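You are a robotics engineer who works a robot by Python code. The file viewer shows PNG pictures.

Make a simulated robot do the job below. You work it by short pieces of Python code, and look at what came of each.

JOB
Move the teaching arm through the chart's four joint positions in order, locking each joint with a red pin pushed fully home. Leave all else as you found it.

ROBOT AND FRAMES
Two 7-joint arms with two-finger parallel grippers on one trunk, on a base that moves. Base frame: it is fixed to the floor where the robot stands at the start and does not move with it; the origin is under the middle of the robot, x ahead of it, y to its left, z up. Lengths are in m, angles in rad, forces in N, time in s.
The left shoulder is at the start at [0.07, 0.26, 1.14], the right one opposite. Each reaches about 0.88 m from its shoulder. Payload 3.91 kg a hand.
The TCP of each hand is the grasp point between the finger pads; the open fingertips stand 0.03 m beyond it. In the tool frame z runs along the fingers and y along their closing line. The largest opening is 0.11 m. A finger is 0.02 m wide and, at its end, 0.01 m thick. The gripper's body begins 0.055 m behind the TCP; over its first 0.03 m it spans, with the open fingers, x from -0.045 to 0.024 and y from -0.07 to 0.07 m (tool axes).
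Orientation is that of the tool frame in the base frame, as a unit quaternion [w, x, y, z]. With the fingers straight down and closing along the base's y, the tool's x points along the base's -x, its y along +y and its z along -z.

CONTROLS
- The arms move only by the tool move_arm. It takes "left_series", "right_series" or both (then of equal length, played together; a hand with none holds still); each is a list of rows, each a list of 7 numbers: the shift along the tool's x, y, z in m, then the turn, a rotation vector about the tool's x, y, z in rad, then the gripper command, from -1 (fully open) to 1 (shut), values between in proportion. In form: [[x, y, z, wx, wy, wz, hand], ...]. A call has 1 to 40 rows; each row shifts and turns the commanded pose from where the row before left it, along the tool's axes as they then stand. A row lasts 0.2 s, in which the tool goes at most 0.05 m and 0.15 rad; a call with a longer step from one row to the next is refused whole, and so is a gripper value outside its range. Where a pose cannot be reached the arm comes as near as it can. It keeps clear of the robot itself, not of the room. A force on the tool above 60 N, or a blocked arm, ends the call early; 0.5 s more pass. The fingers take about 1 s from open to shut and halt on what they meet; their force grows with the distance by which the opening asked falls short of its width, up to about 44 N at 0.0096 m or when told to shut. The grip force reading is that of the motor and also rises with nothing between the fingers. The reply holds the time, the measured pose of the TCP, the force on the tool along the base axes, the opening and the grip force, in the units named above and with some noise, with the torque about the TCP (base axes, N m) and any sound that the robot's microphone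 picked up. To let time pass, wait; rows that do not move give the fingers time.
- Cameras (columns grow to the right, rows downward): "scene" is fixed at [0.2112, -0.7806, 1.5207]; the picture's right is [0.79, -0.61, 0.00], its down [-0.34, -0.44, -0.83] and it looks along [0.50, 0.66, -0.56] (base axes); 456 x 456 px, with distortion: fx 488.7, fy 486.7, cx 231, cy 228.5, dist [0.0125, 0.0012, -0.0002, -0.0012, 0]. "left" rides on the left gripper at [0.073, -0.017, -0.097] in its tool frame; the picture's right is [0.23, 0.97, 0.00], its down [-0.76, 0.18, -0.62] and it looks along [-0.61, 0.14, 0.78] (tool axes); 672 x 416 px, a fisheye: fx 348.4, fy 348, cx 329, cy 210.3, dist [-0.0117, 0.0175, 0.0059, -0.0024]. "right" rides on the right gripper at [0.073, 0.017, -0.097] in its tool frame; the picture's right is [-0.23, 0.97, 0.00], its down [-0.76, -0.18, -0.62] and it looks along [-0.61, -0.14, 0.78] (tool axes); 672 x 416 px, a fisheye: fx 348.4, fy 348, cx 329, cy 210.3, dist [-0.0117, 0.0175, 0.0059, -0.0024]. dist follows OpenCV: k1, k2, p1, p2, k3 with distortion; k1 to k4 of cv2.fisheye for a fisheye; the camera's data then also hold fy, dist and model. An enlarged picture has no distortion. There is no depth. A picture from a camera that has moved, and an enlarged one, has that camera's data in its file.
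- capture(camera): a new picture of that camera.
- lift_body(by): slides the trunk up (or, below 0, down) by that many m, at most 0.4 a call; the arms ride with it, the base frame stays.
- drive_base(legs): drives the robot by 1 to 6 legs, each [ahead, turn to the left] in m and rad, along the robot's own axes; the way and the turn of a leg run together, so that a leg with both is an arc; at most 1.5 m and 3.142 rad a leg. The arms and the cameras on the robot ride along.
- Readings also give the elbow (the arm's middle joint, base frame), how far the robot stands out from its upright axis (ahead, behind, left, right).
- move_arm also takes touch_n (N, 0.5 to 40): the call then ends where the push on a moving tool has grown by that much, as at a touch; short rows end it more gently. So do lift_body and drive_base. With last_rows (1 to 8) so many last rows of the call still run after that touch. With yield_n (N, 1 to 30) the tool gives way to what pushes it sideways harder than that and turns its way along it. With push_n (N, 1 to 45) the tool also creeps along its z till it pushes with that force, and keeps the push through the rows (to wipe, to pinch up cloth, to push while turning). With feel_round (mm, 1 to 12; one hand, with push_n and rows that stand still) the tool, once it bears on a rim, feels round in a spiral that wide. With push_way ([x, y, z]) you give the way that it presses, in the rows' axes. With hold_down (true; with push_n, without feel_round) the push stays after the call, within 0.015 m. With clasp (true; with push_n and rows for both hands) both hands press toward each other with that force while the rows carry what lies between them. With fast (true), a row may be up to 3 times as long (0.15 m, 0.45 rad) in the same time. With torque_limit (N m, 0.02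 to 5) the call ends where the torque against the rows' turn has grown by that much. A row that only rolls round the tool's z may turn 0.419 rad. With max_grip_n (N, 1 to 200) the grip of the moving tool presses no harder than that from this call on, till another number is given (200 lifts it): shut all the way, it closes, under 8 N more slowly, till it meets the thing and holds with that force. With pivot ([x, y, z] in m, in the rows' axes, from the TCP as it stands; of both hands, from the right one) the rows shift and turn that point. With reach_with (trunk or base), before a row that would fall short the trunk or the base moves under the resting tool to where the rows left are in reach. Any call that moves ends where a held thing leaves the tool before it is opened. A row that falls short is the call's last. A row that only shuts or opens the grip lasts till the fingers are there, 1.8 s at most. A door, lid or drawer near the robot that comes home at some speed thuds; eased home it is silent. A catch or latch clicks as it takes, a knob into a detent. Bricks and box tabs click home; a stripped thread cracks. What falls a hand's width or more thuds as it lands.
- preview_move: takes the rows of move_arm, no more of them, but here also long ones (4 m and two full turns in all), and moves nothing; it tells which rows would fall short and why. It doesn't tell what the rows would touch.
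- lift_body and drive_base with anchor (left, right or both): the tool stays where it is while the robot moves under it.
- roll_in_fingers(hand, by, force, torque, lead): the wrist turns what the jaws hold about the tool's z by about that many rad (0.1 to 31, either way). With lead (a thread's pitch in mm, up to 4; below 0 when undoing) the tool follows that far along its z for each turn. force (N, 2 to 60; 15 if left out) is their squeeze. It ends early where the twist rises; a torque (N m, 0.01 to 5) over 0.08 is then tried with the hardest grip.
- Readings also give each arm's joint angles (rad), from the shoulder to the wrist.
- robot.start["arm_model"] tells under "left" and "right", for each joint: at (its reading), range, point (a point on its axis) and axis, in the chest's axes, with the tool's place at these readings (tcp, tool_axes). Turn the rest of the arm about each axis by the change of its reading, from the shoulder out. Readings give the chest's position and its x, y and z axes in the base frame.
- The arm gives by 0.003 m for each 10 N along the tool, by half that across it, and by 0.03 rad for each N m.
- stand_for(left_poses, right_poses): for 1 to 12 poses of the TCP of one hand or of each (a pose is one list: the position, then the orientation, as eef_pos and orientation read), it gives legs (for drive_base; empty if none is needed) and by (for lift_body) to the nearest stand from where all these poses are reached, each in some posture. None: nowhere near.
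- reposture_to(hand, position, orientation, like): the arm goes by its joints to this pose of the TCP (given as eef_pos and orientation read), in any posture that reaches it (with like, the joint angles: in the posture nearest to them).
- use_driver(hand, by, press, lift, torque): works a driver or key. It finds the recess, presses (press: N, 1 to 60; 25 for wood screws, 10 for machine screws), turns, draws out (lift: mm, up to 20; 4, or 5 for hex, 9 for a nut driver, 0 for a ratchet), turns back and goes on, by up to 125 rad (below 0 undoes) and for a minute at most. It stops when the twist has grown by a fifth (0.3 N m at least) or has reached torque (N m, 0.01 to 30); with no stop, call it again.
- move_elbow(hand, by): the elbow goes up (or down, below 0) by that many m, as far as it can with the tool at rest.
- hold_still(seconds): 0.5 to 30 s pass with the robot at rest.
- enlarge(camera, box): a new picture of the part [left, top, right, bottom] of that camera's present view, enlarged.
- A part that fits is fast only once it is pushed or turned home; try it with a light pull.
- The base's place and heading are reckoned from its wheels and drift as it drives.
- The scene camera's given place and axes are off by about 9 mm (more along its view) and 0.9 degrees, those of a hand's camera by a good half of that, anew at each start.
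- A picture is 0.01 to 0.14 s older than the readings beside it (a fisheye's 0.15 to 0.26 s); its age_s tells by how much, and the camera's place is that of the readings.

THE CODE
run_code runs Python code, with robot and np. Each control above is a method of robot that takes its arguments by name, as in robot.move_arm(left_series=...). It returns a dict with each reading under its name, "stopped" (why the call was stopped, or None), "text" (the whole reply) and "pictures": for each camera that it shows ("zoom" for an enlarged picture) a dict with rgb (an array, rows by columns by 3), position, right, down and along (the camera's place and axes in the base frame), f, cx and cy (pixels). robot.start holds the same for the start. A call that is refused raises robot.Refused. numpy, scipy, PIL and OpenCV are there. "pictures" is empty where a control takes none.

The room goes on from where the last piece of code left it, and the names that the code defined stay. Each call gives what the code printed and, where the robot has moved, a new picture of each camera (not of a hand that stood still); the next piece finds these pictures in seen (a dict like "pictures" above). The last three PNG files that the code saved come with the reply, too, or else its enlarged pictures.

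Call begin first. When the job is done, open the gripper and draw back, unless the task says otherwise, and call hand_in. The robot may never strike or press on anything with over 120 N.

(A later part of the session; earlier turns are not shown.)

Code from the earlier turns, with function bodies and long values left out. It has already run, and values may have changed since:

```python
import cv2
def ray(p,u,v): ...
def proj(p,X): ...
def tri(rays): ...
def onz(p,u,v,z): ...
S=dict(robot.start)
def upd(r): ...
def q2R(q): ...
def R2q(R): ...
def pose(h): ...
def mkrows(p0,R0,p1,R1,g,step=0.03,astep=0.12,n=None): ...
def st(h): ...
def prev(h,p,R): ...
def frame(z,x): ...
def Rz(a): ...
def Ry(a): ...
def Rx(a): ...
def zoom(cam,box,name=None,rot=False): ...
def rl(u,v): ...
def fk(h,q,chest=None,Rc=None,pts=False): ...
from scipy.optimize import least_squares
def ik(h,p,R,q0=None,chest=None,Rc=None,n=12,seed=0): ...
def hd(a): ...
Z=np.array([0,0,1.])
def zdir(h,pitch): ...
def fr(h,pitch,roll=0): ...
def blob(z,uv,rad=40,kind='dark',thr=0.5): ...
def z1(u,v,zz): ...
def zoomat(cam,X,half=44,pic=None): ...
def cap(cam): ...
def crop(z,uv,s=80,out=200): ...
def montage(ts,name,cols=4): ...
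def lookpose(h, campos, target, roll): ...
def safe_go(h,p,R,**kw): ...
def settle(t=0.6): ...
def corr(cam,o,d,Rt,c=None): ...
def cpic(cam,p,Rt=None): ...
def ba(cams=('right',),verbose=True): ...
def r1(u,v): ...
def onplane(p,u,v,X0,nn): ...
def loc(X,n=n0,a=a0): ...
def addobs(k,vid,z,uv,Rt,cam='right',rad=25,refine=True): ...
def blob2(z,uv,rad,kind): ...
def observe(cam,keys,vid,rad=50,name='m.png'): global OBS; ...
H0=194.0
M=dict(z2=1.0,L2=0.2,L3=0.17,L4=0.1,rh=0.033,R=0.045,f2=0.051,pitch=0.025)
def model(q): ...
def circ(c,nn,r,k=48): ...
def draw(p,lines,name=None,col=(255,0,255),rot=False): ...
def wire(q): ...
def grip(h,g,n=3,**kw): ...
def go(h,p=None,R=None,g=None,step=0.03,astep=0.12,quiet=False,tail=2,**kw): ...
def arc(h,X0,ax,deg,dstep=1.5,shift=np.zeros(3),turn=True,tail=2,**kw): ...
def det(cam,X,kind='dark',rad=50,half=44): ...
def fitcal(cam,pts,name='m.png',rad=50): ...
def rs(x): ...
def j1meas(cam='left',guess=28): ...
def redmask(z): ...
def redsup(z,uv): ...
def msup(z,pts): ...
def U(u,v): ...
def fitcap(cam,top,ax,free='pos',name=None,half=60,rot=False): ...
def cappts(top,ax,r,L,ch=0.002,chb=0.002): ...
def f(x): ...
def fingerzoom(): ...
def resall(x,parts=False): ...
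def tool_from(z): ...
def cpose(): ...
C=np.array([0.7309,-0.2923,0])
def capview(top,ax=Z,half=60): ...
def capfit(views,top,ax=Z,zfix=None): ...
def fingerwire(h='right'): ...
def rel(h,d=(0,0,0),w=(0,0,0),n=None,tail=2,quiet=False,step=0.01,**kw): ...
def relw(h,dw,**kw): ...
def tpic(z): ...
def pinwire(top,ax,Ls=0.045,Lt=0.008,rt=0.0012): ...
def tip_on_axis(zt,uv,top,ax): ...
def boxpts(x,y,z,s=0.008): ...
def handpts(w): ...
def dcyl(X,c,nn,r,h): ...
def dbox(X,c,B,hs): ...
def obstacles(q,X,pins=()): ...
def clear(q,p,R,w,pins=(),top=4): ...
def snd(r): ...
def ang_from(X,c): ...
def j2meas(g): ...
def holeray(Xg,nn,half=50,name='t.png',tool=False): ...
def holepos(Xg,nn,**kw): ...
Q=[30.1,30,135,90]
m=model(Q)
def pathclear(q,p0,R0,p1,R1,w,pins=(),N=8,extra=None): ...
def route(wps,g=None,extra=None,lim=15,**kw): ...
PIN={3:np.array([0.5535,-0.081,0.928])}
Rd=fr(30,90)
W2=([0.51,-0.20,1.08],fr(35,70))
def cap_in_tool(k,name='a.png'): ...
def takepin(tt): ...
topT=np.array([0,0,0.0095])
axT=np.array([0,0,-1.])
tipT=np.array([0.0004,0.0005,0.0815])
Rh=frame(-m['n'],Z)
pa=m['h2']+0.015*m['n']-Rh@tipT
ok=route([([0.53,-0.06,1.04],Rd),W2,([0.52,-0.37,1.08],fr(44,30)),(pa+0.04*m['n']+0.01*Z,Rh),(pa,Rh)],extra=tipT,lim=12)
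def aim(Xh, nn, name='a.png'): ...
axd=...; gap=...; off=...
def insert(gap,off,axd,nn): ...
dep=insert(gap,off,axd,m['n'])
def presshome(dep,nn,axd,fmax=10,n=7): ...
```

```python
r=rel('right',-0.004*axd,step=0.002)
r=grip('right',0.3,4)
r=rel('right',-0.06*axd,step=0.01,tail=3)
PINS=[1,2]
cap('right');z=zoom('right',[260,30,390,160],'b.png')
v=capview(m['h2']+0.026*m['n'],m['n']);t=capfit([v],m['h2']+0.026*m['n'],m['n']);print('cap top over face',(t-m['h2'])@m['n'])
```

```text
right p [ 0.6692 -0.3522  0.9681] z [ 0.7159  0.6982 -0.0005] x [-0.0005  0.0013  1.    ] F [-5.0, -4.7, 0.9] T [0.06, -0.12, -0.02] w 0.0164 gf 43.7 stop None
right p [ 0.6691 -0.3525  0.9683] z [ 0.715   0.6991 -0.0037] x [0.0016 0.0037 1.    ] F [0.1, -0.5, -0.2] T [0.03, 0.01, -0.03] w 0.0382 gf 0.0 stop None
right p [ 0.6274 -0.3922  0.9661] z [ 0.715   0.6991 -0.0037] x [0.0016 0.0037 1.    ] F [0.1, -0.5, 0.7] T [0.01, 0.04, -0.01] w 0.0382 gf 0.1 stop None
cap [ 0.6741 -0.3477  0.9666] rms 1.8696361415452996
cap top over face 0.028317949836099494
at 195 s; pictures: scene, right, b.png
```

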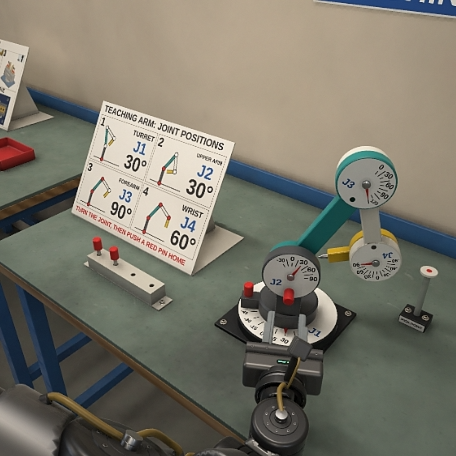

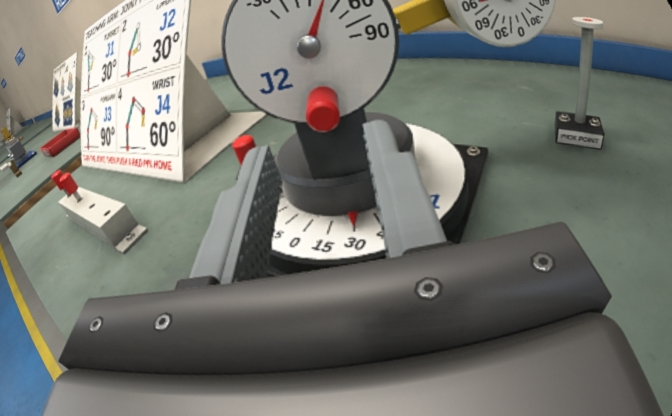

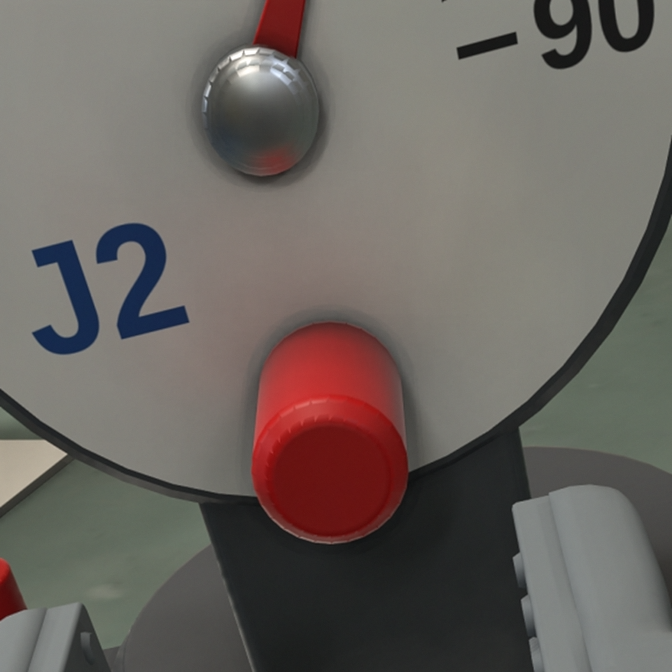

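```python
def targets():
    t={}
    for j3 in(135,90):
        mm=model([30,30,j3,90]);t['hub4_%d'%j3]=(mm['c4']+0.011*mm['n'],frame(-mm['n'],-mm['u3']))
    mm=model([30,30,135,90]);t['hub4_pre']=(mm['c4']+0.1*mm['n'],frame(-mm['n'],-mm['u3']))
    for j4 in(90,60):
        mm=model([30,30,90,j4]);t['link4_%d'%j4]=(mm['c4']-0.016*mm['n']+0.068*mm['u4'],frame(-mm['n'],-mm['u4']))
    t['h3']=(mm['h3']+0.035*mm['n'],frame(-mm['n'],Z));t['h3pre']=(mm['h3']+0.12*mm['n'],frame(-mm['n'],Z))
    t['h4']=(mm['h4']+0.035*mm['n'],frame(-mm['n'],Z))
    t['pin0']=(PIN[0]+0.01*Z,fr(30,90));t['pin0up']=(PIN[0]+0.09*Z,fr(30,90));t['pin1']=(PIN[1]+0.01*Z,fr(30,90))
    return t
for b in [(0.04,-0.13,14,1.26),(0.04,-0.13,20,1.22),(0.06,-0.15,20,1.24),(0.05,-0.10,20,1.2)]:
    out=[]
    for k,(p,R) in targets().items():
        s=ik('right',p,R,q0=[1.78,0,-1.97,1.457,-1.2,0.25,-0.64] if k.startswith('pin') else [1.2,1,-1.7,1.2,0.4,0.5,-1.7],chest=[b[0],b[1],b[3]],Rc=Rz(b[2]),n=2)
        out.append((k,round(s[0][0],2) if s else None))
    print(b,out)
print(S['stands out'])
```

```text
(0.04, -0.13, 14, 1.26) [('hub4_135', 1.0), ('hub4_90', 0.61), ('hub4_pre', 0.97), ('link4_90', 0.77), ('link4_60', 0.27), ('h3', 0.72), ('h3pre', 0.61), ('h4', 1.06), ('pin0', 0.09), ('pin0up', 0.11), ('pin1', 0.25)]
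(0.04, -0.13, 20, 1.22) [('hub4_135', 1.01), ('hub4_90', 0.6), ('hub4_pre', 0.9), ('link4_90', 1.0), ('link4_60', 0.71), ('h3', 0.62), ('h3pre', 0.54), ('h4', 1.21), ('pin0', 0.24), ('pin0up', 0.25), ('pin1', 0.38)]
(0.06, -0.15, 20, 1.24) [('hub4_135', 0.97), ('hub4_90', 0.51), ('hub4_pre', 0.91), ('link4_90', 1.12), ('link4_60', 0.87), ('h3', 0.54), ('h3pre', 0.45), ('h4', 1.15), ('pin0', 0.18), ('pin0up', 0.19), ('pin1', 0.33)]
(0.05, -0.1, 20, 1.2) [('hub4_135', 1.04), ('hub4_90', 0.61), ('hub4_pre', 0.85), ('link4_90', 1.03), ('link4_60', 0.74), ('h3', 0.63), ('h3pre', 0.57), ('h4', 1.19), ('pin0', 0.32), ('pin0up', 0.33), ('pin1', 0.39)]
[0.67, 0.284, 0.598, 0.639]
at 195 s; pictures: none, as the robot has not moved
```

```python
ok=route([([0.52,-0.37,1.08],fr(44,30)),([0.50,-0.22,1.10],fr(35,70)),([0.40,-0.14,1.12],fr(20,95))],g=-1.0)
print(S['stands out'],S['right_elbow'])
```

```text
clear (55, 'fing', 'pin2')
right p [ 0.5214 -0.3712  1.082 ] z [ 0.6299  0.5947 -0.4996] x [0.3612 0.3452 0.8662] F [0.0, 1.0, -0.1] T [0.04, -0.03, 0.01] w 0.11 gf 0.1 stop None
[1.733, 1.45, -1.944, 2.07, -0.342, 0.089, -1.723]
clear (107, 'fing', 'hub2')
right p [ 0.4989 -0.2165  1.0998] z [ 0.2761  0.1974 -0.9406] x [0.7676 0.5437 0.3394] F [-0.3, 0.0, 0.1] T [0.0, -0.03, 0.03] w 0.11 gf 0.1 stop None
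[2.061, 0.716, -1.95, 2.173, -1.086, 0.017, -0.731]
clear (127, 'fing', 'hub2')
right p [ 0.3988 -0.1427  1.1207] z [-0.0838 -0.031  -0.996 ] x [ 0.9363  0.3397 -0.0893] F [0.5, 0.8, 0.9] T [0.01, -0.01, 0.0] w 0.11 gf 0.1 stop None
[2.135, 0.367, -1.861, 2.194, -1.206, 0.468, -0.099]
[0.508, 0.284, 0.599, 0.437] [0.3822, -0.3683, 1.4506]
at 200 s; pictures: scene, right
```

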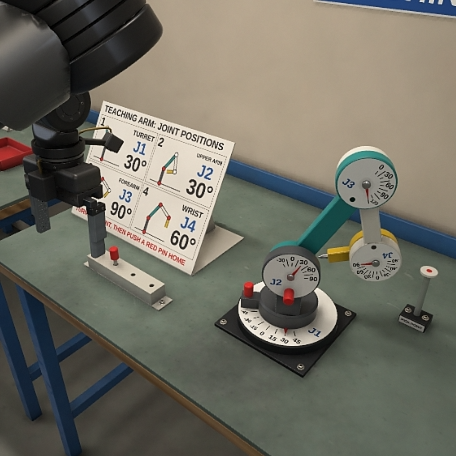

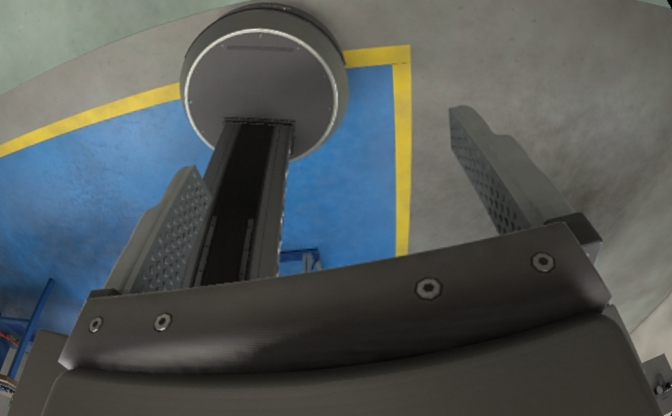

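```python
r=upd(robot.drive_base(legs=[[-0.15,0],[0,-0.537],[0.227,0],[0,0.881]]))
print(r['stopped'],S['robot x, y, heading'],S['chest position'],S['chest axes']);snd(r);st('right')
```

```text
None [0.0445, -0.1132, 0.345] [0.0457, -0.1135, 1.2617] [[0.9413, 0.3375, -0.0003], [-0.3375, 0.9413, 0.0004], [0.0004, -0.0003, 1.0]]
right p [ 0.4699 -0.1139  1.1194] z [-0.0688 -0.0566 -0.996 ] x [ 0.7667  0.6357 -0.0891] F [-1.2, 0.2, 0.1] T [0.01, -0.01, -0.01] w 0.11 gf 0.0 stop None
at 207 s; pictures: scene, right, left
```

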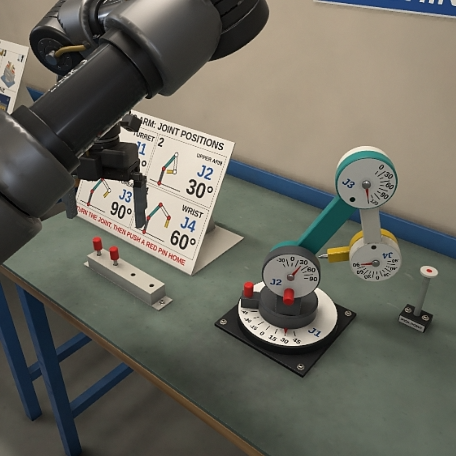

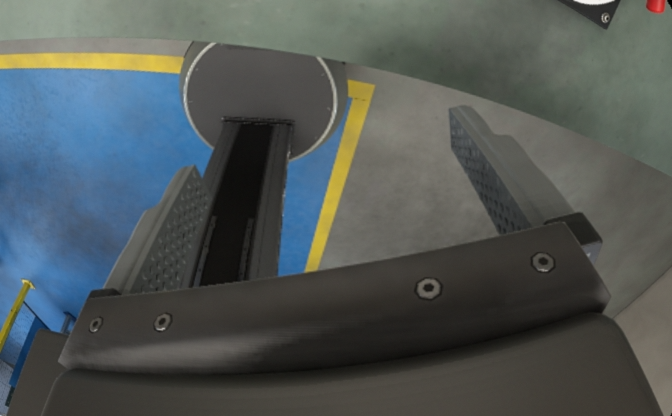

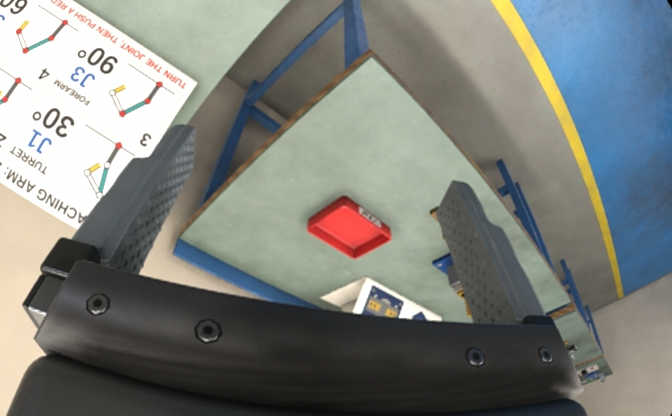

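```python
r=upd(robot.lift_body(by=-0.04))
WA=([0.53,-0.26,1.10],fr(50,80));WB=([0.59,-0.42,1.09],fr(55,45));WC=([0.66,-0.53,1.10],fr(50,8))
for p,R in(WA,WB,WC):
    s=ik('right',np.array(p),R,q0=[1.9,1,-1.9,2.1,-0.6,0,-1.2],n=2);print([(round(a_,2),b_.round(2)) for a_,b_ in s[:1]],clear(Q,np.array(p),R,0.11,PINS,2))
ok=route([WA,WB,WC])
```

```text
[(0.13, array([-0.59,  2.36,  0.75,  2.39, -0.97,  0.27, -0.64]))] [(87, 'fing', 'hub2'), (109, 'fing', 'hub2b')]
[(0.31, array([ 0.81,  1.86, -0.82,  2.21, -0.66,  0.25, -1.58]))] [(107, 'fing', 'hub2'), (124, 'fing', 'link2')]
[(0.72, array([ 0.72,  1.85, -1.43,  1.74,  0.6 ,  0.59, -1.55]))] [(153, 'fing', 'hub2'), (163, 'fing', 'hub3')]
clear (87, 'fing', 'hub2')
right p [ 0.5307 -0.2598  1.1   ] z [ 0.1081  0.1316 -0.9854] x [0.635  0.7535 0.1703] F [0.6, -0.6, 0.4] T [0.04, -0.02, -0.03] w 0.11 gf 0.1 stop None
[2.321, 0.901, -2.009, 2.388, -1.248, 0.293, -0.627]
clear (74, 'fing', 'hub2')
right p [ 0.5914 -0.4198  1.0878] z [ 0.4098  0.5791 -0.7048] x [0.3996 0.5806 0.7094] F [-0.3, -0.1, -0.1] T [-0.01, 0.04, -0.03] w 0.11 gf 0.1 stop None
[2.395, 1.768, -1.963, 2.19, -1.204, 0.215, -1.623]
clear (106, 'fing', 'hub2')
right p [ 0.6588 -0.5298  1.1008] z [ 0.6379  0.7578 -0.1371] x [0.0907 0.1029 0.9906] F [0.2, 0.0, -0.4] T [-0.04, 0.0, 0.0] w 0.11 gf 0.0 stop None
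[2.571, 2.059, -2.161, 1.717, -0.815, 0.552, -2.082]
at 214 s; pictures: scene, right, left
```

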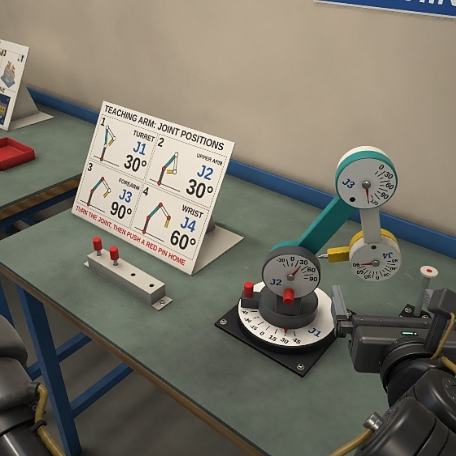

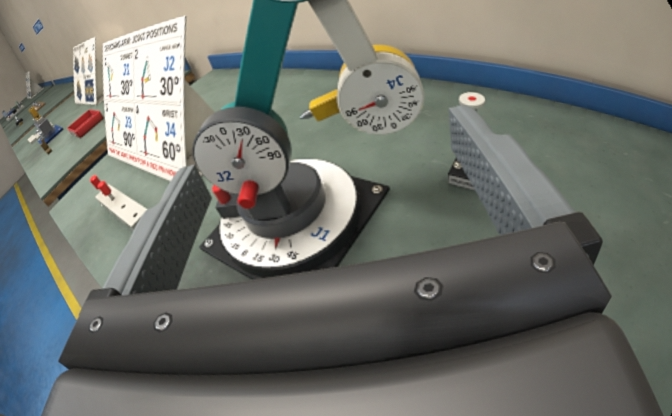

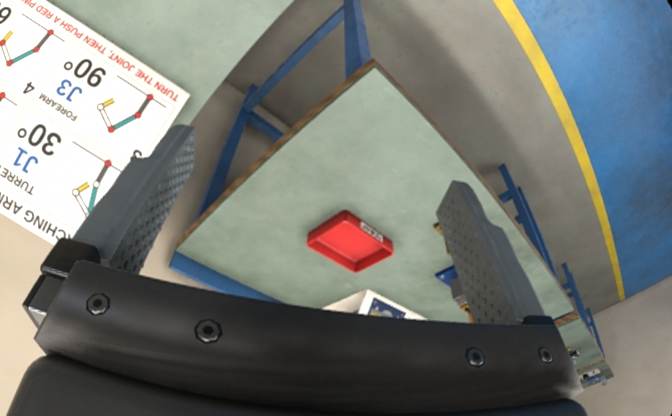

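```python
def feats():
    mm=model([30.1,30.2,135,90]);d={'j4h':mm['h4'],'j3h':mm['h3']}
    for k,ang in [('s1',-45),('s2',45),('s3',135),('s4',-135)]: d[k]=C+0.123*hd(H0+ang)+0.8622*Z
    return d
LO=[]
def look(keys,name):
    settle();cap('right');ts=[];fs=feats()
    for k in keys:
        rr,t=det('right',fs[k],kind='gray' if k[0]=='j' else 'dark',rad=75)
        if t is not None: cv2.putText(t,k,(3,15),0,0.55,(255,0,255),2);ts.append(t)
        if rr: LO.append((k,rr))
    montage(ts,name)
look(['s1','s3','j4h'],'a.png')
ok=route([([0.70,-0.53,1.15],fr(60,10))])
look(['s1','s2','s3','j4h','j3h'],'b.png')
```

```text
clear (126, 'fing', 'hub3')
right p [ 0.7015 -0.5299  1.1508] z [ 0.4919  0.8522 -0.1781] x [0.0879 0.1549 0.984 ] F [-0.5, -0.4, 0.9] T [-0.02, 0.01, 0.02] w 0.11 gf 0.1 stop None
[2.543, 1.77, -2.258, 1.459, -0.763, 0.831, -2.08]
at 216 s; pictures: scene, right, a.png, b.png
```

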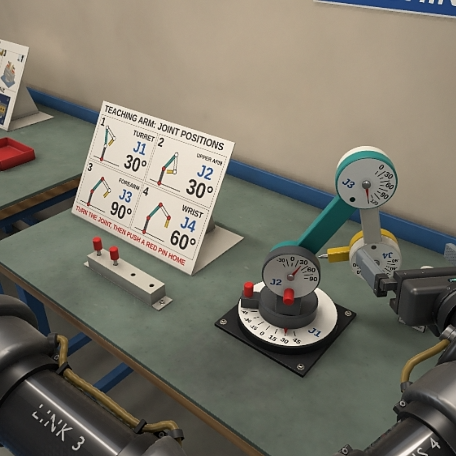

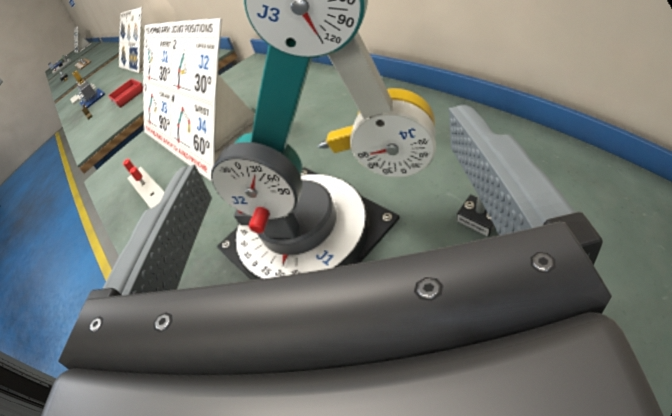

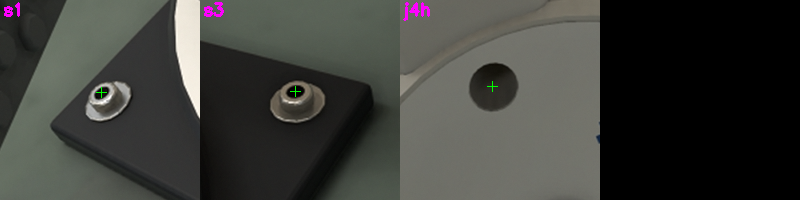

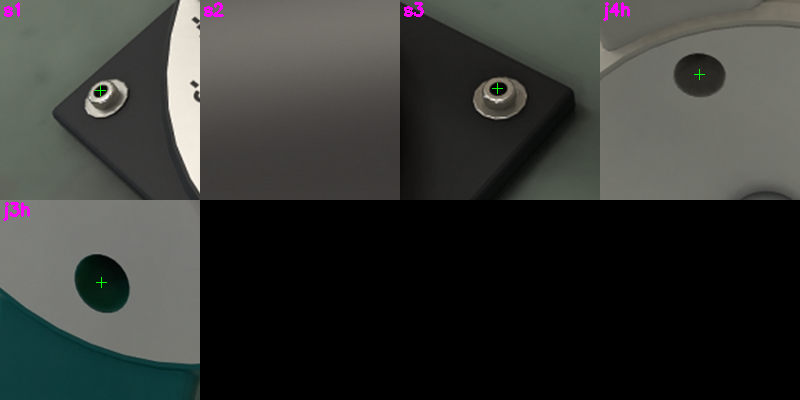

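```python
fs=feats()
def f(x):
    o=[np.cross(C+Rz(x[3])@(fs[k]-C)+x[:3]-rr[0],rr[1])*1000 for k,rr in LO]
    return np.r_[np.ravel(o)/0.5,x[2]/0.001,x[3]/0.7]
s=least_squares(f,np.zeros(4),x_scale=[.001,.001,.001,.1]);print(s.x,np.linalg.norm(s.fun[:-2].reshape(-1,3),axis=1)*0.5)
x=s.x
for k in PIN: PIN[k]=C+Rz(x[3])@(PIN[k]-C)+x[:3]
C=C+np.r_[x[:2],0];H0+=x[3];M['z2']+=x[2];print(C,H0,M)
Q=[30.1,30.2,135,90];m=model(Q);R4=frame(-m['n'],-m['u3'])
print(clear(Q,m['c4']+0.011*m['n'],R4,0.11,PINS,6))
mm=model([30.1,30.2,90,90]);print(clear([30.1,30.2,90,90],mm['c4']+0.011*mm['n'],frame(-mm['n'],-mm['u3']),0.11,PINS,6))
ok=route([(m['c4']+0.08*m['n'],R4)])
settle();cap('right');z=cpic('right',zoom('right',[180,0,490,290]));draw(z,wire(Q),'a.png');print(S['right_elbow'])
```

```text
[0.0015 0.0024 0.0009 0.328 ] [0.5997 0.9618 0.4352 0.2672 0.5772 1.3693 0.3103]
[ 0.7324 -0.2899  0.    ] 194.32803533277607 {'z2': np.float64(1.000874186080766), 'L2': 0.2, 'L3': 0.17, 'L4': 0.1, 'rh': 0.033, 'R': 0.045, 'f2': 0.051, 'pitch': 0.025}
[(6, 'fing', 'link4'), (11, 'fing', 'hub4'), (13, 'fing', 'hub4b'), (18, 'fing', 'hub2'), (25, 'fing', 'hub2b'), (27, 'body', 'hub2')]
[(6, 'fing', 'link4'), (11, 'fing', 'hub4'), (13, 'fing', 'hub4b'), (40, 'fing', 'link3'), (58, 'fing', 'pick'), (66, 'body', 'hub4')]
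clear (26, 'fing', 'hub2')
right p [ 0.7748 -0.4489  1.0091] z [0.7081 0.7061 0.0016] x [-0.1773  0.1756  0.9684] F [-0.3, 0.3, 0.7] T [0.03, -0.02, 0.02] w 0.11 gf 0.2 stop None
[1.47, 1.325, -2.4, 1.401, 0.958, 0.293, -1.709]
[0.4204, -0.6406, 1.1878]
at 219 s; pictures: scene, right, a.png
```

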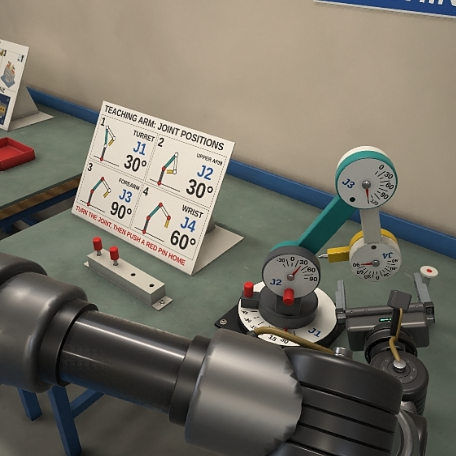

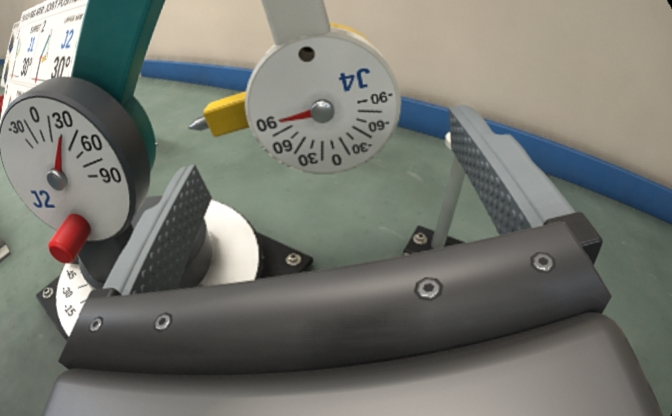

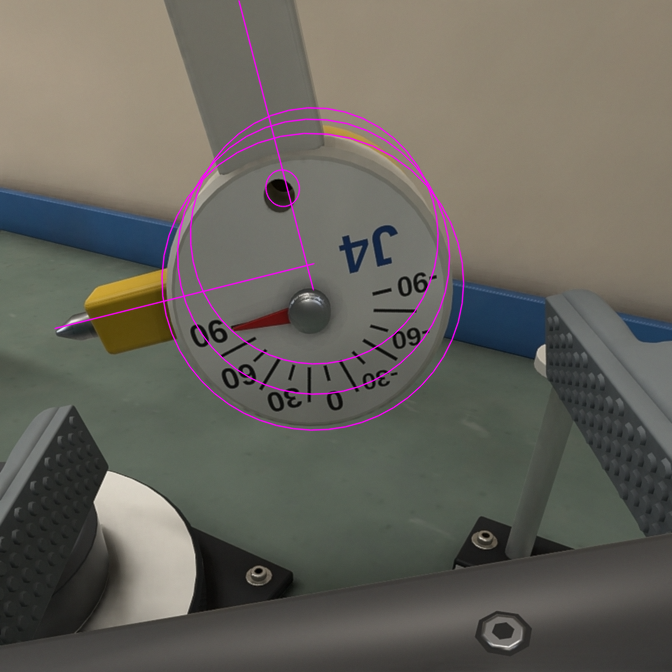

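```python
r=go('right',m['c4']+0.013*m['n']-0.0006*m['a']-0.0008*Z,R4,step=0.01,touch_n=5,tail=3)
if not r['stopped']:
    r=grip('right',1.0,4,max_grip_n=30);settle();st('right')
    r=arc('right',m['c3'],-m['n'],-4,0.7,touch_n=20)
    r=arc('right',m['c3'],-m['n'],-6,1.0,touch_n=20)
    print(ang_from(pose('right')[0],m['c3'])-30.2)
```

```text
right p [ 0.8245 -0.4026  1.01  ] z [0.7148 0.6993 0.003 ] x [-0.184   0.184   0.9656] F [-0.5, -0.4, 0.2] T [0.0, 0.04, 0.01] w 0.11 gf 0.0 stop None
right p [ 0.8243 -0.4022  1.0103] z [ 0.7153  0.6988 -0.0022] x [-0.1789  0.1861  0.9661] F [-0.5, 1.8, 0.4] T [0.03, -0.04, -0.03] w 0.0879 gf 26.8 stop None
right p [ 0.8243 -0.4022  1.0103] z [ 0.7153  0.6988 -0.0022] x [-0.1789  0.1861  0.9661] F [-0.7, 0.5, -0.4] T [0.03, -0.01, -0.01] w 0.0879 gf 26.2 stop None
right p [ 0.8299 -0.4096  1.0132] z [ 0.7115  0.7026 -0.    ] x [-0.2247  0.2276  0.9475] F [-2.4, 0.8, -1.0] T [0.13, 0.05, 0.15] w 0.0879 gf 26.1 stop None
  torque about axis 0.5423188049774815
right p [ 0.843  -0.4219  1.0198] z [ 0.7154  0.6987 -0.0028] x [-0.2943  0.305   0.9057] F [-1.5, 3.5, 0.0] T [-0.07, 0.06, 0.0] w 0.0879 gf 26.2 stop None
  torque about axis 0.5383793316375804
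125.0291290392049
at 229 s; pictures: scene, right
```

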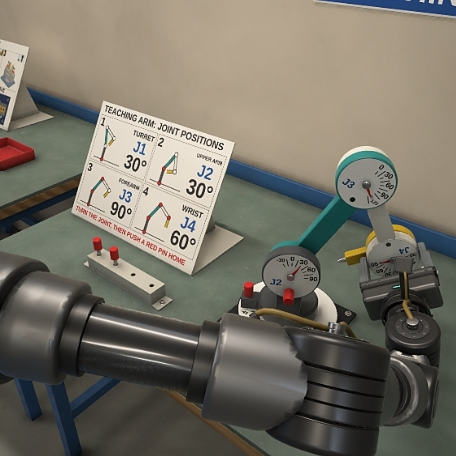

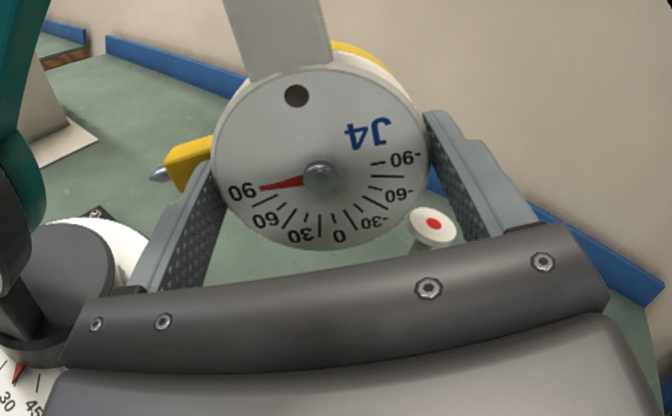

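```python
r=arc('right',m['c3'],-m['n'],-17,1.0,touch_n=15);print(ang_from(pose('right')[0],m['c3'])-30.2,S['right_joint angles'])
if not r['stopped']:
    r=arc('right',m['c3'],-m['n'],-16,1.0,touch_n=15,tail=3);print(ang_from(pose('right')[0],m['c3'])-30.2,S['right_joint angles'])
def j3meas(g):
    mm=model([30.1,30.2,g,90]);X=holepos(mm['h4'],mm['n'],name='t.png');v=X-mm['c3']
    a_=ang_from(X,mm['c3'])-30.2;print('J3',a_,'r',np.hypot(v@mm['a'],v[2]));return a_
a3=j3meas(92)
```

```text
right p [ 0.8715 -0.4511  1.0471] z [ 0.7149  0.6992 -0.0028] x [-0.4672  0.4807  0.7421] F [-2.7, 3.2, -1.8] T [0.01, -0.07, -0.06] w 0.0879 gf 26.5 stop None
  torque about axis 0.6881488334794444
108.35047753102761 [1.379, 1.159, -2.14, 0.993, 0.84, 0.438, -1.963]
right p [ 0.8945 -0.4733  1.0828] z [ 0.7131  0.701  -0.0013] x [-0.594   0.6052  0.53  ] F [-1.9, 3.6, -2.2] T [-0.06, 0.08, 0.19] w 0.0879 gf 26.1 stop None
  torque about axis 0.6841900933940431
92.10871412774983 [1.421, 1.122, -2.15, 0.817, 0.864, 0.534, -2.1]
J3 92.06456466845663 r 0.13530427420162838
at 237 s; pictures: scene, right, t.png
```

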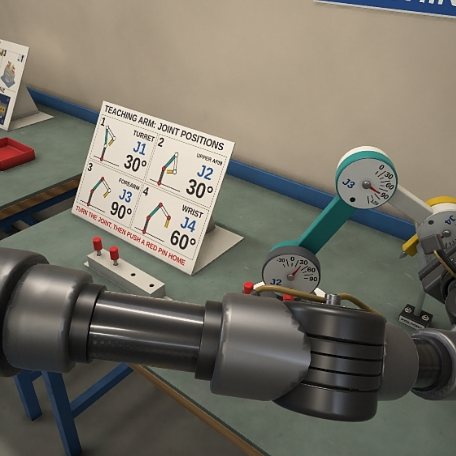

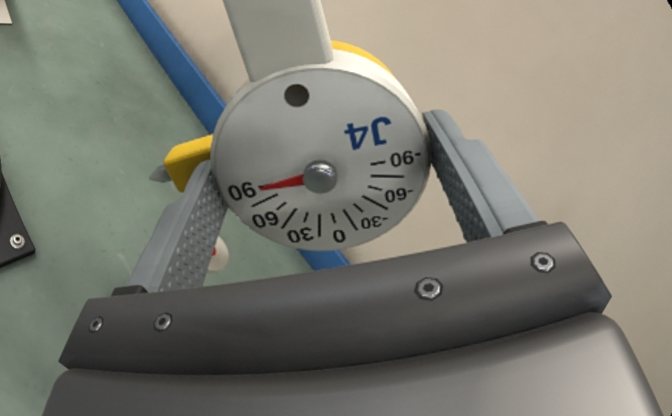

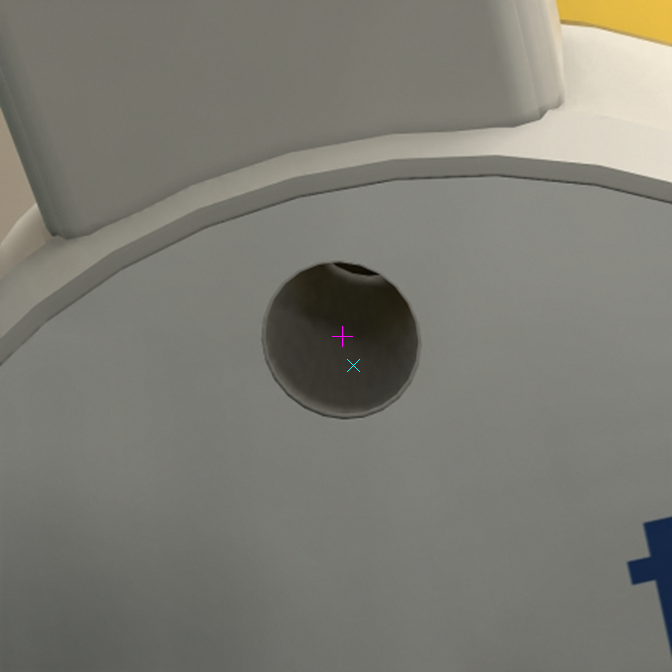

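```python
r=arc('right',m['c3'],-m['n'],-2.1,0.35,touch_n=15,tail=4);a3=j3meas(90)
r=grip('right',-1.0,3)
r=rel('right',(0,0,-0.09),step=0.015,tail=3);a3=j3meas(90)
Q=[30.1,30.2,90,90];m=model(Q)
ok=route([(m['c3']+0.12*m['n']-0.01*Z,frame(-m['n'],Z))]);settle()
cap('right');z=cpic('right',zoom('right',[230,0,420,190]));draw(z,[circ(m['h3'],m['n'],0.0045),[m['c3']+0.002*m['n'],m['c3']+0.002*m['n']+0.04*m['u3']]],'a.png');
```

```text
right p [ 0.8958 -0.4755  1.0876] z [ 0.7125  0.7017 -0.0021] x [-0.607   0.6179  0.4997] F [-3.7, 3.2, -0.8] T [0.08, 0.08, -0.03] w 0.0879 gf 25.8 stop None
  torque about axis 0.6500484981444867
J3 90.49684700318203 r 0.13671011436304106
right p [ 0.895  -0.4758  1.0878] z [ 0.7125  0.7017 -0.0021] x [-0.607   0.6179  0.4997] F [-0.6, -0.8, -0.4] T [0.0, -0.04, -0.01] w 0.1097 gf 0.0 stop None
right p [ 0.8325 -0.5387  1.0871] z [ 0.7125  0.7017 -0.0021] x [-0.607   0.6179  0.4997] F [-0.7, -0.1, 0.2] T [-0.04, 0.0, 0.0] w 0.1097 gf 0.0 stop None
J3 90.64923704052576 r 0.13642589874500727
clear (72, 'fing', 'hub4')
right p [ 0.6982 -0.4632  1.164 ] z [ 0.7212  0.6927 -0.    ] x [-0.  0.  1.] F [-0.5, -0.7, -0.4] T [-0.03, -0.02, 0.01] w 0.1097 gf 0.0 stop None
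[1.77, 1.803, -1.923, 1.922, 0.103, 0.302, -1.674]
at 246 s; pictures: scene, right, t.png, a.png
```

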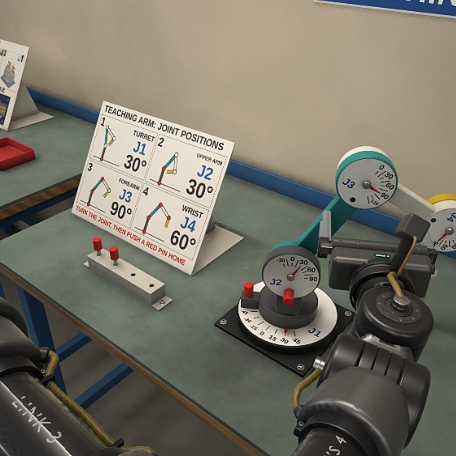

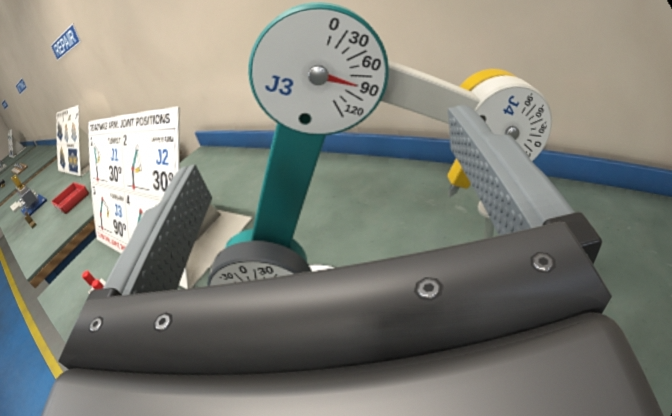

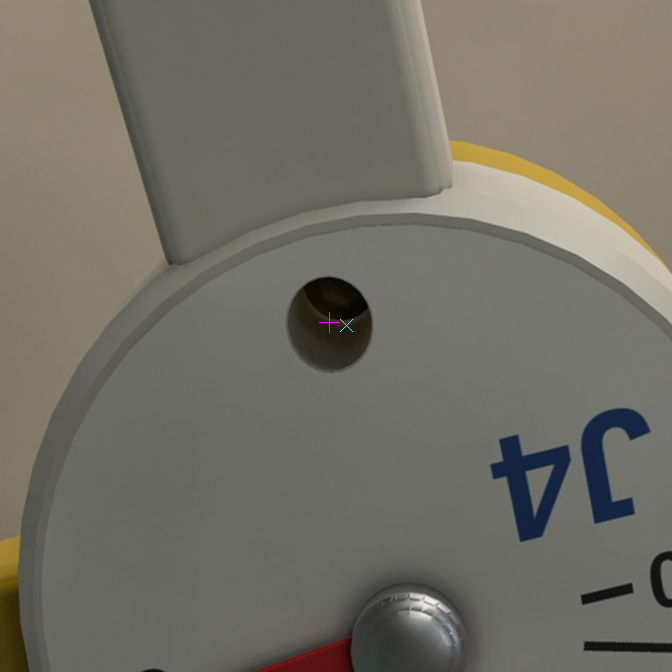

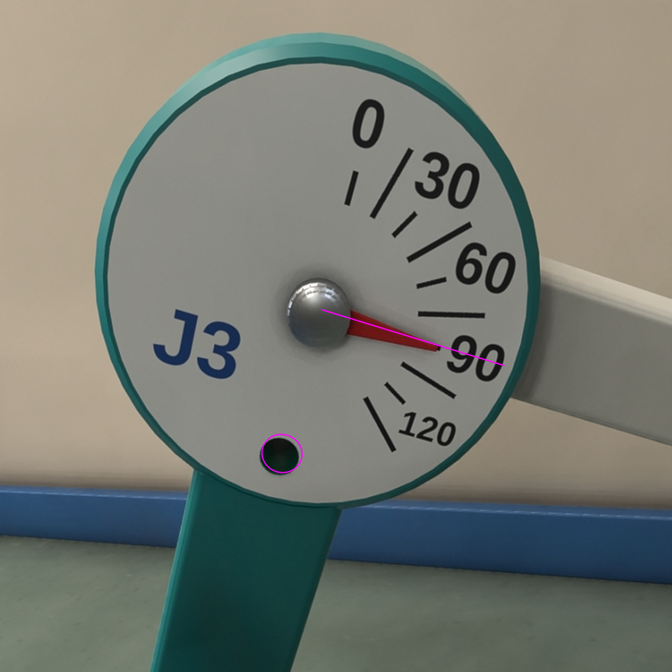

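```python
Rd=fr(35,90)
ok=route([WB,WA,([0.52,-0.08,1.05],Rd),(PIN[1]+0.05*Z,Rd)],g=0.3)
if ok:
    tt=cap_in_tool(1)
    r=rel('right',tt-np.array([0,0,0.036]),tail=4)
    tt=cap_in_tool(1)
```

```text
clear (90, 'fing', 'hub3')
right p [ 0.5898 -0.4209  1.0911] z [ 0.4066  0.5771 -0.7082] x [0.3989 0.5852 0.706 ] F [1.4, 0.5, 0.5] T [0.0, 0.03, -0.01] w 0.0529 gf 0.0 stop None
[1.607, 1.758, -1.358, 2.203, -0.984, 0.227, -1.611]
clear (88, 'fing', 'hub2')
right p [ 0.5303 -0.2594  1.0992] z [ 0.1101  0.1368 -0.9845] x [0.6359 0.7515 0.1756] F [-0.2, -0.5, -0.5] T [-0.02, 0.0, -0.03] w 0.0382 gf 0.1 stop None
[2.142, 0.935, -1.74, 2.395, -1.41, 0.302, -0.614]
clear (115, 'fing', 'hub2')
right p [ 0.5216 -0.0813  1.0491] z [-0.0044  0.0007 -1.    ] x [ 0.8211  0.5708 -0.0032] F [-0.3, 0.4, -0.9] T [-0.01, 0.02, -0.01] w 0.0382 gf 0.0 stop None
[2.059, 0.319, -1.939, 2.019, -1.185, 0.33, -0.155]
clear (99, 'fing', 'table')
right p [0.5252 0.0266 0.9808] z [ 0.0075 -0.0039 -1.    ] x [0.8153 0.5791 0.0039] F [0.5, -0.2, 0.0] T [0.01, -0.02, 0.01] w 0.0382 gf 0.0 stop None
[1.887, 0.03, -1.977, 1.67, -1.15, 0.271, -0.211]
cap [0.5283 0.0267 0.9295] rms 0.6177950521764721
in tool [0.0031 0.0017 0.0517] vertical in tool [ 0.0029  0.0047 -1.    ]
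right p [0.5279 0.0285 0.9645] z [ 0.0075 -0.0039 -1.    ] x [0.8153 0.5791 0.0039] F [-0.3, 0.0, -0.2] T [0.03, 0.02, 0.02] w 0.0382 gf 0.1 stop None
cap [0.528  0.0277 0.9277] rms 0.6210046457613078
in tool [-0.0001  0.0005  0.0354] vertical in tool [ 0.0045  0.0052 -1.    ]
at 256 s; pictures: scene, right, a.png
```

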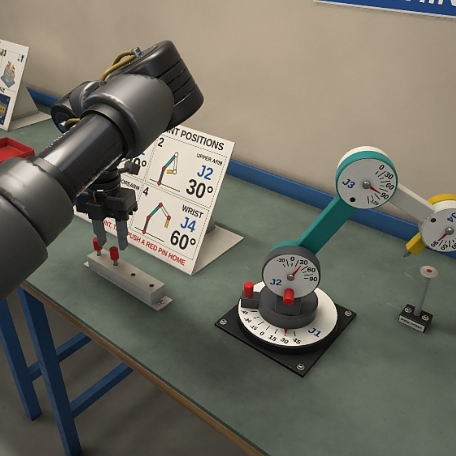

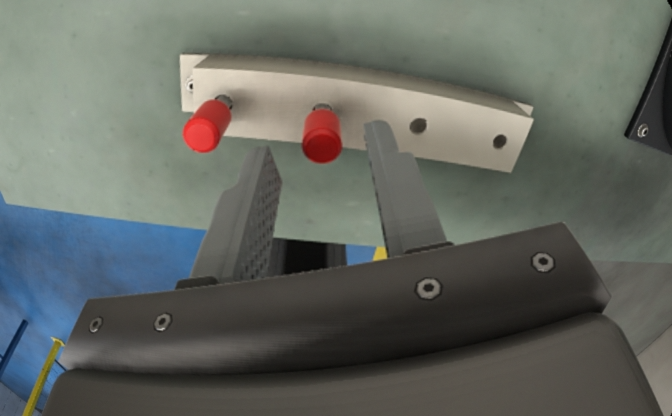

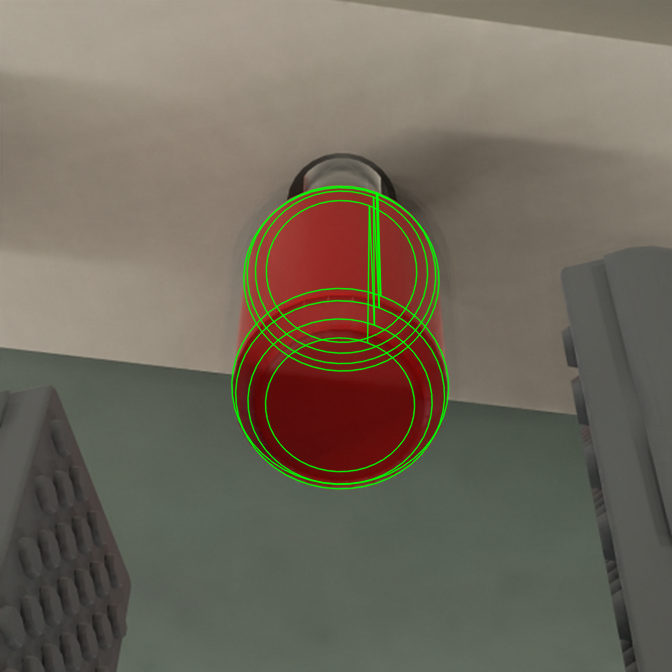

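```python
ok=takepin(tt)
cap('right');z=zoom('right',[260,60,390,220]);zt=tpic(z)
draw(zt,pinwire(topT+[0.0003,0.0005,0],axT,0.046,0.008,0.0015),'b.png',col=(0,255,0))
Rh=frame(-m['n'],Z);pa=m['h3']+0.015*m['n']-Rh@tipT
if ok and 0.015<S['right_grip_width']<0.018:
    ok=route([([0.52,-0.06,1.05],Rd),WA,([0.58,-0.43,1.11],fr(55,45)),(pa+0.04*m['n'],Rh),(pa,Rh)],extra=tipT,lim=12)
    if ok: settle();gap,off,axd=aim(m['h3'],m['n'])
```

```text
right p [0.5286 0.0274 0.9371] z [ 0.0075 -0.0039 -1.    ] x [0.8153 0.5791 0.0039] F [-0.3, 0.1, 0.4] T [0.02, -0.02, 0.01] w 0.0382 gf 0.0 stop None
right p [0.5287 0.0276 0.937 ] z [ 0.0075 -0.0039 -1.    ] x [0.8153 0.5791 0.0039] F [-0.9, -0.9, -0.5] T [-0.02, 0.0, -0.01] w 0.0161 gf 44.0 stop None
right p [0.5288 0.0293 0.9973] z [ 0.0075 -0.0039 -1.    ] x [0.8153 0.5791 0.0039] F [0.4, 0.5, 0.5] T [0.02, 0.01, 0.0] w 0.0161 gf 44.5 stop None
clear (66, 'tip', 'table')
right p [ 0.5192 -0.0623  1.0499] z [ 0.0013  0.0025 -1.    ] x [0.82   0.5723 0.0025] F [0.1, 0.6, 0.0] T [0.01, -0.01, 0.02] w 0.0161 gf 43.6 stop None
[2.044, 0.276, -1.916, 1.974, -1.197, 0.335, -0.152]
clear (118, 'tip', 'table')
right p [ 0.5303 -0.2596  1.099 ] z [ 0.1045  0.1298 -0.986 ] x [0.6362 0.7534 0.1666] F [-0.9, 0.6, -0.4] T [0.0, 0.01, 0.0] w 0.0161 gf 44.0 stop None
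[2.311, 0.897, -1.995, 2.384, -1.257, 0.298, -0.623]
clear (88, 'tip', 'hub2')
right p [ 0.5814 -0.4292  1.1106] z [ 0.4058  0.5834 -0.7035] x [0.4048 0.5754 0.7107] F [0.4, -0.4, -0.6] T [-0.02, -0.01, -0.02] w 0.0161 gf 44.4 stop None
[2.396, 1.782, -1.868, 2.197, -1.283, 0.272, -1.606]
clear (55, 'tip', 'hub3')
right p [ 0.6749 -0.4641  1.1448] z [ 0.7115  0.7027 -0.0001] x [-0.0053  0.0055  1.    ] F [0.3, 0.5, -0.1] T [0.01, 0.0, 0.0] w 0.0161 gf 44.1 stop None
[2.59, 2.058, -2.288, 1.962, -0.475, 0.298, -1.878]
clear (15, 'tip', 'hub3')
right p [ 0.7024 -0.4335  1.1448] z [ 0.7168  0.6972 -0.0026] x [0.0026 0.0011 1.    ] F [-0.3, 0.5, -0.2] T [-0.03, -0.02, 0.0] w 0.0161 gf 43.3 stop None
[2.562, 1.916, -2.457, 1.951, -0.236, 0.225, -1.813]
hole in tool [-0.0006  0.0011  0.0982] gap 0.01674180941579347 lateral [-0.001   0.0007  0.    ] axis in tool [ 0.0044 -0.0043  1.    ]
at 272 s; pictures: scene, right, b.png, a.png
```

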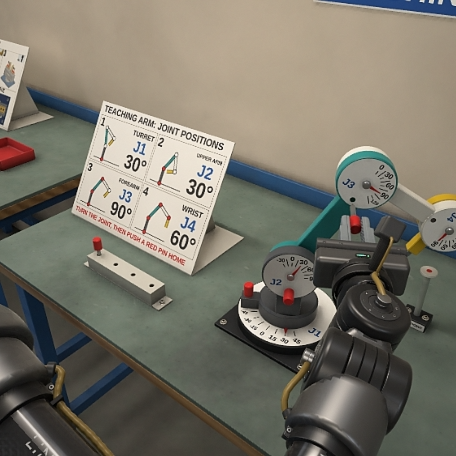

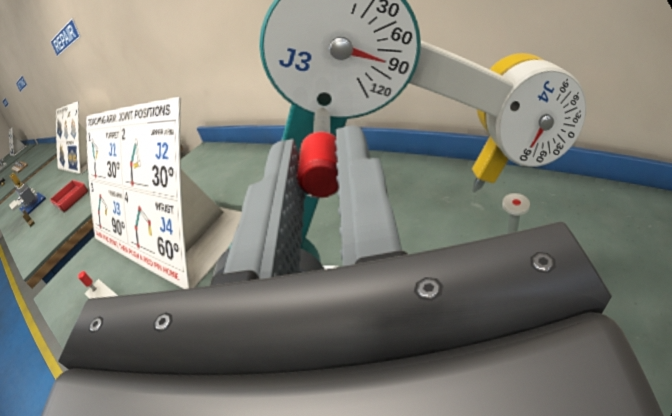

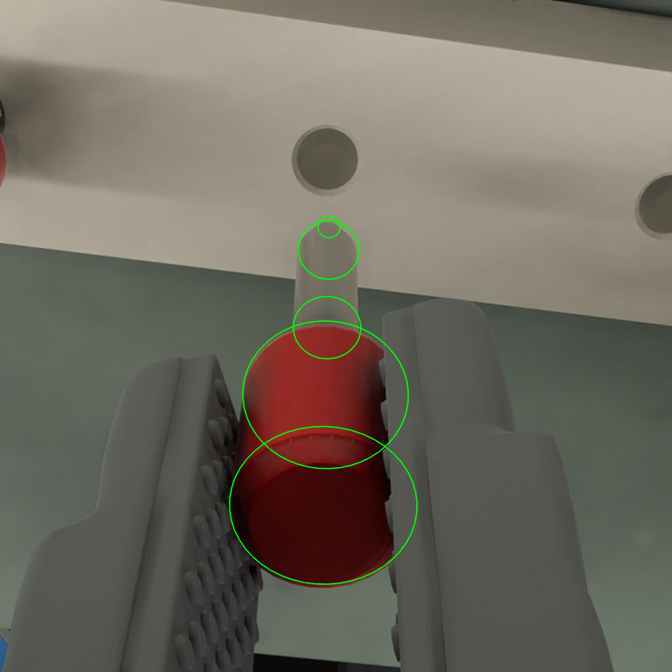

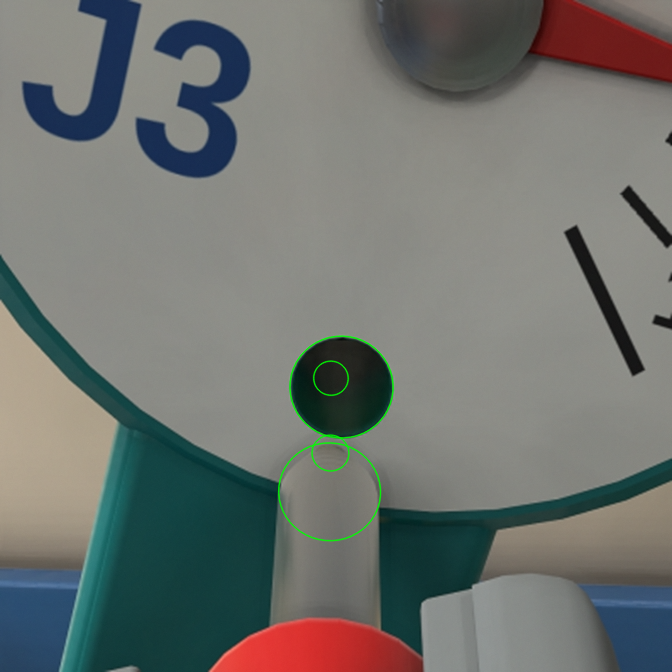

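```python
print(S['right_elbow'])
r=upd(robot.move_elbow(hand='right',by=-0.08));print(S['right_elbow'],S['right_joint angles']);settle()
gap,off,axd=aim(m['h3'],m['n'],name='c.png')
print(robot.preview_move(right_series=[[0,0,0.01,0,0,0,1]]*7)['text'])
if np.linalg.norm(off)<0.003:
    dep=insert(gap,off,axd,m['n'])
```

```text
[0.286, -0.6886, 1.1151]
[0.3012, -0.6529, 1.0393] [2.936, 2.114, -2.475, 1.934, -0.651, 0.187, -1.929]
hole in tool [-0.0007  0.0009  0.0981] gap 0.016608376824541127 lateral [-0.0012  0.0005  0.    ] axis in tool [ 0.0045 -0.0041  1.    ]
every row is in reach
right p [ 0.7126 -0.4253  1.144 ] z [0.7169 0.6972 0.    ] x [0. 0. 1.] F [0.2, 0.0, 0.2] T [-0.02, 0.04, -0.01] w 0.0161 gf 43.9 stop None
right p [ 0.7146 -0.4238  1.144 ] z [ 0.7159  0.6982 -0.0047] x [0.0058 0.0008 1.    ] F [-0.1, -0.6, -0.6] T [0.01, 0.01, 0.02] w 0.0161 gf 43.9 stop None
depth -0.0011086866527304073
right p [ 0.714  -0.4231  1.1447] z [ 0.7168  0.6972 -0.0026] x [0.0026 0.0011 1.    ] F [0.4, 0.7, -0.8] T [-0.06, 0.01, 0.01] w 0.0161 gf 43.5 stop None
depth -0.0010471558001256681
TEXT ['right hand out of reach, approached as far as the arm can: row 2 (row 2: joint 1, 3 at its end (1 is at the shoulder); short by 0.004 m and 0.0 rad)']
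at 277 s; pictures: scene, right, c.png, a.png, b.png
```

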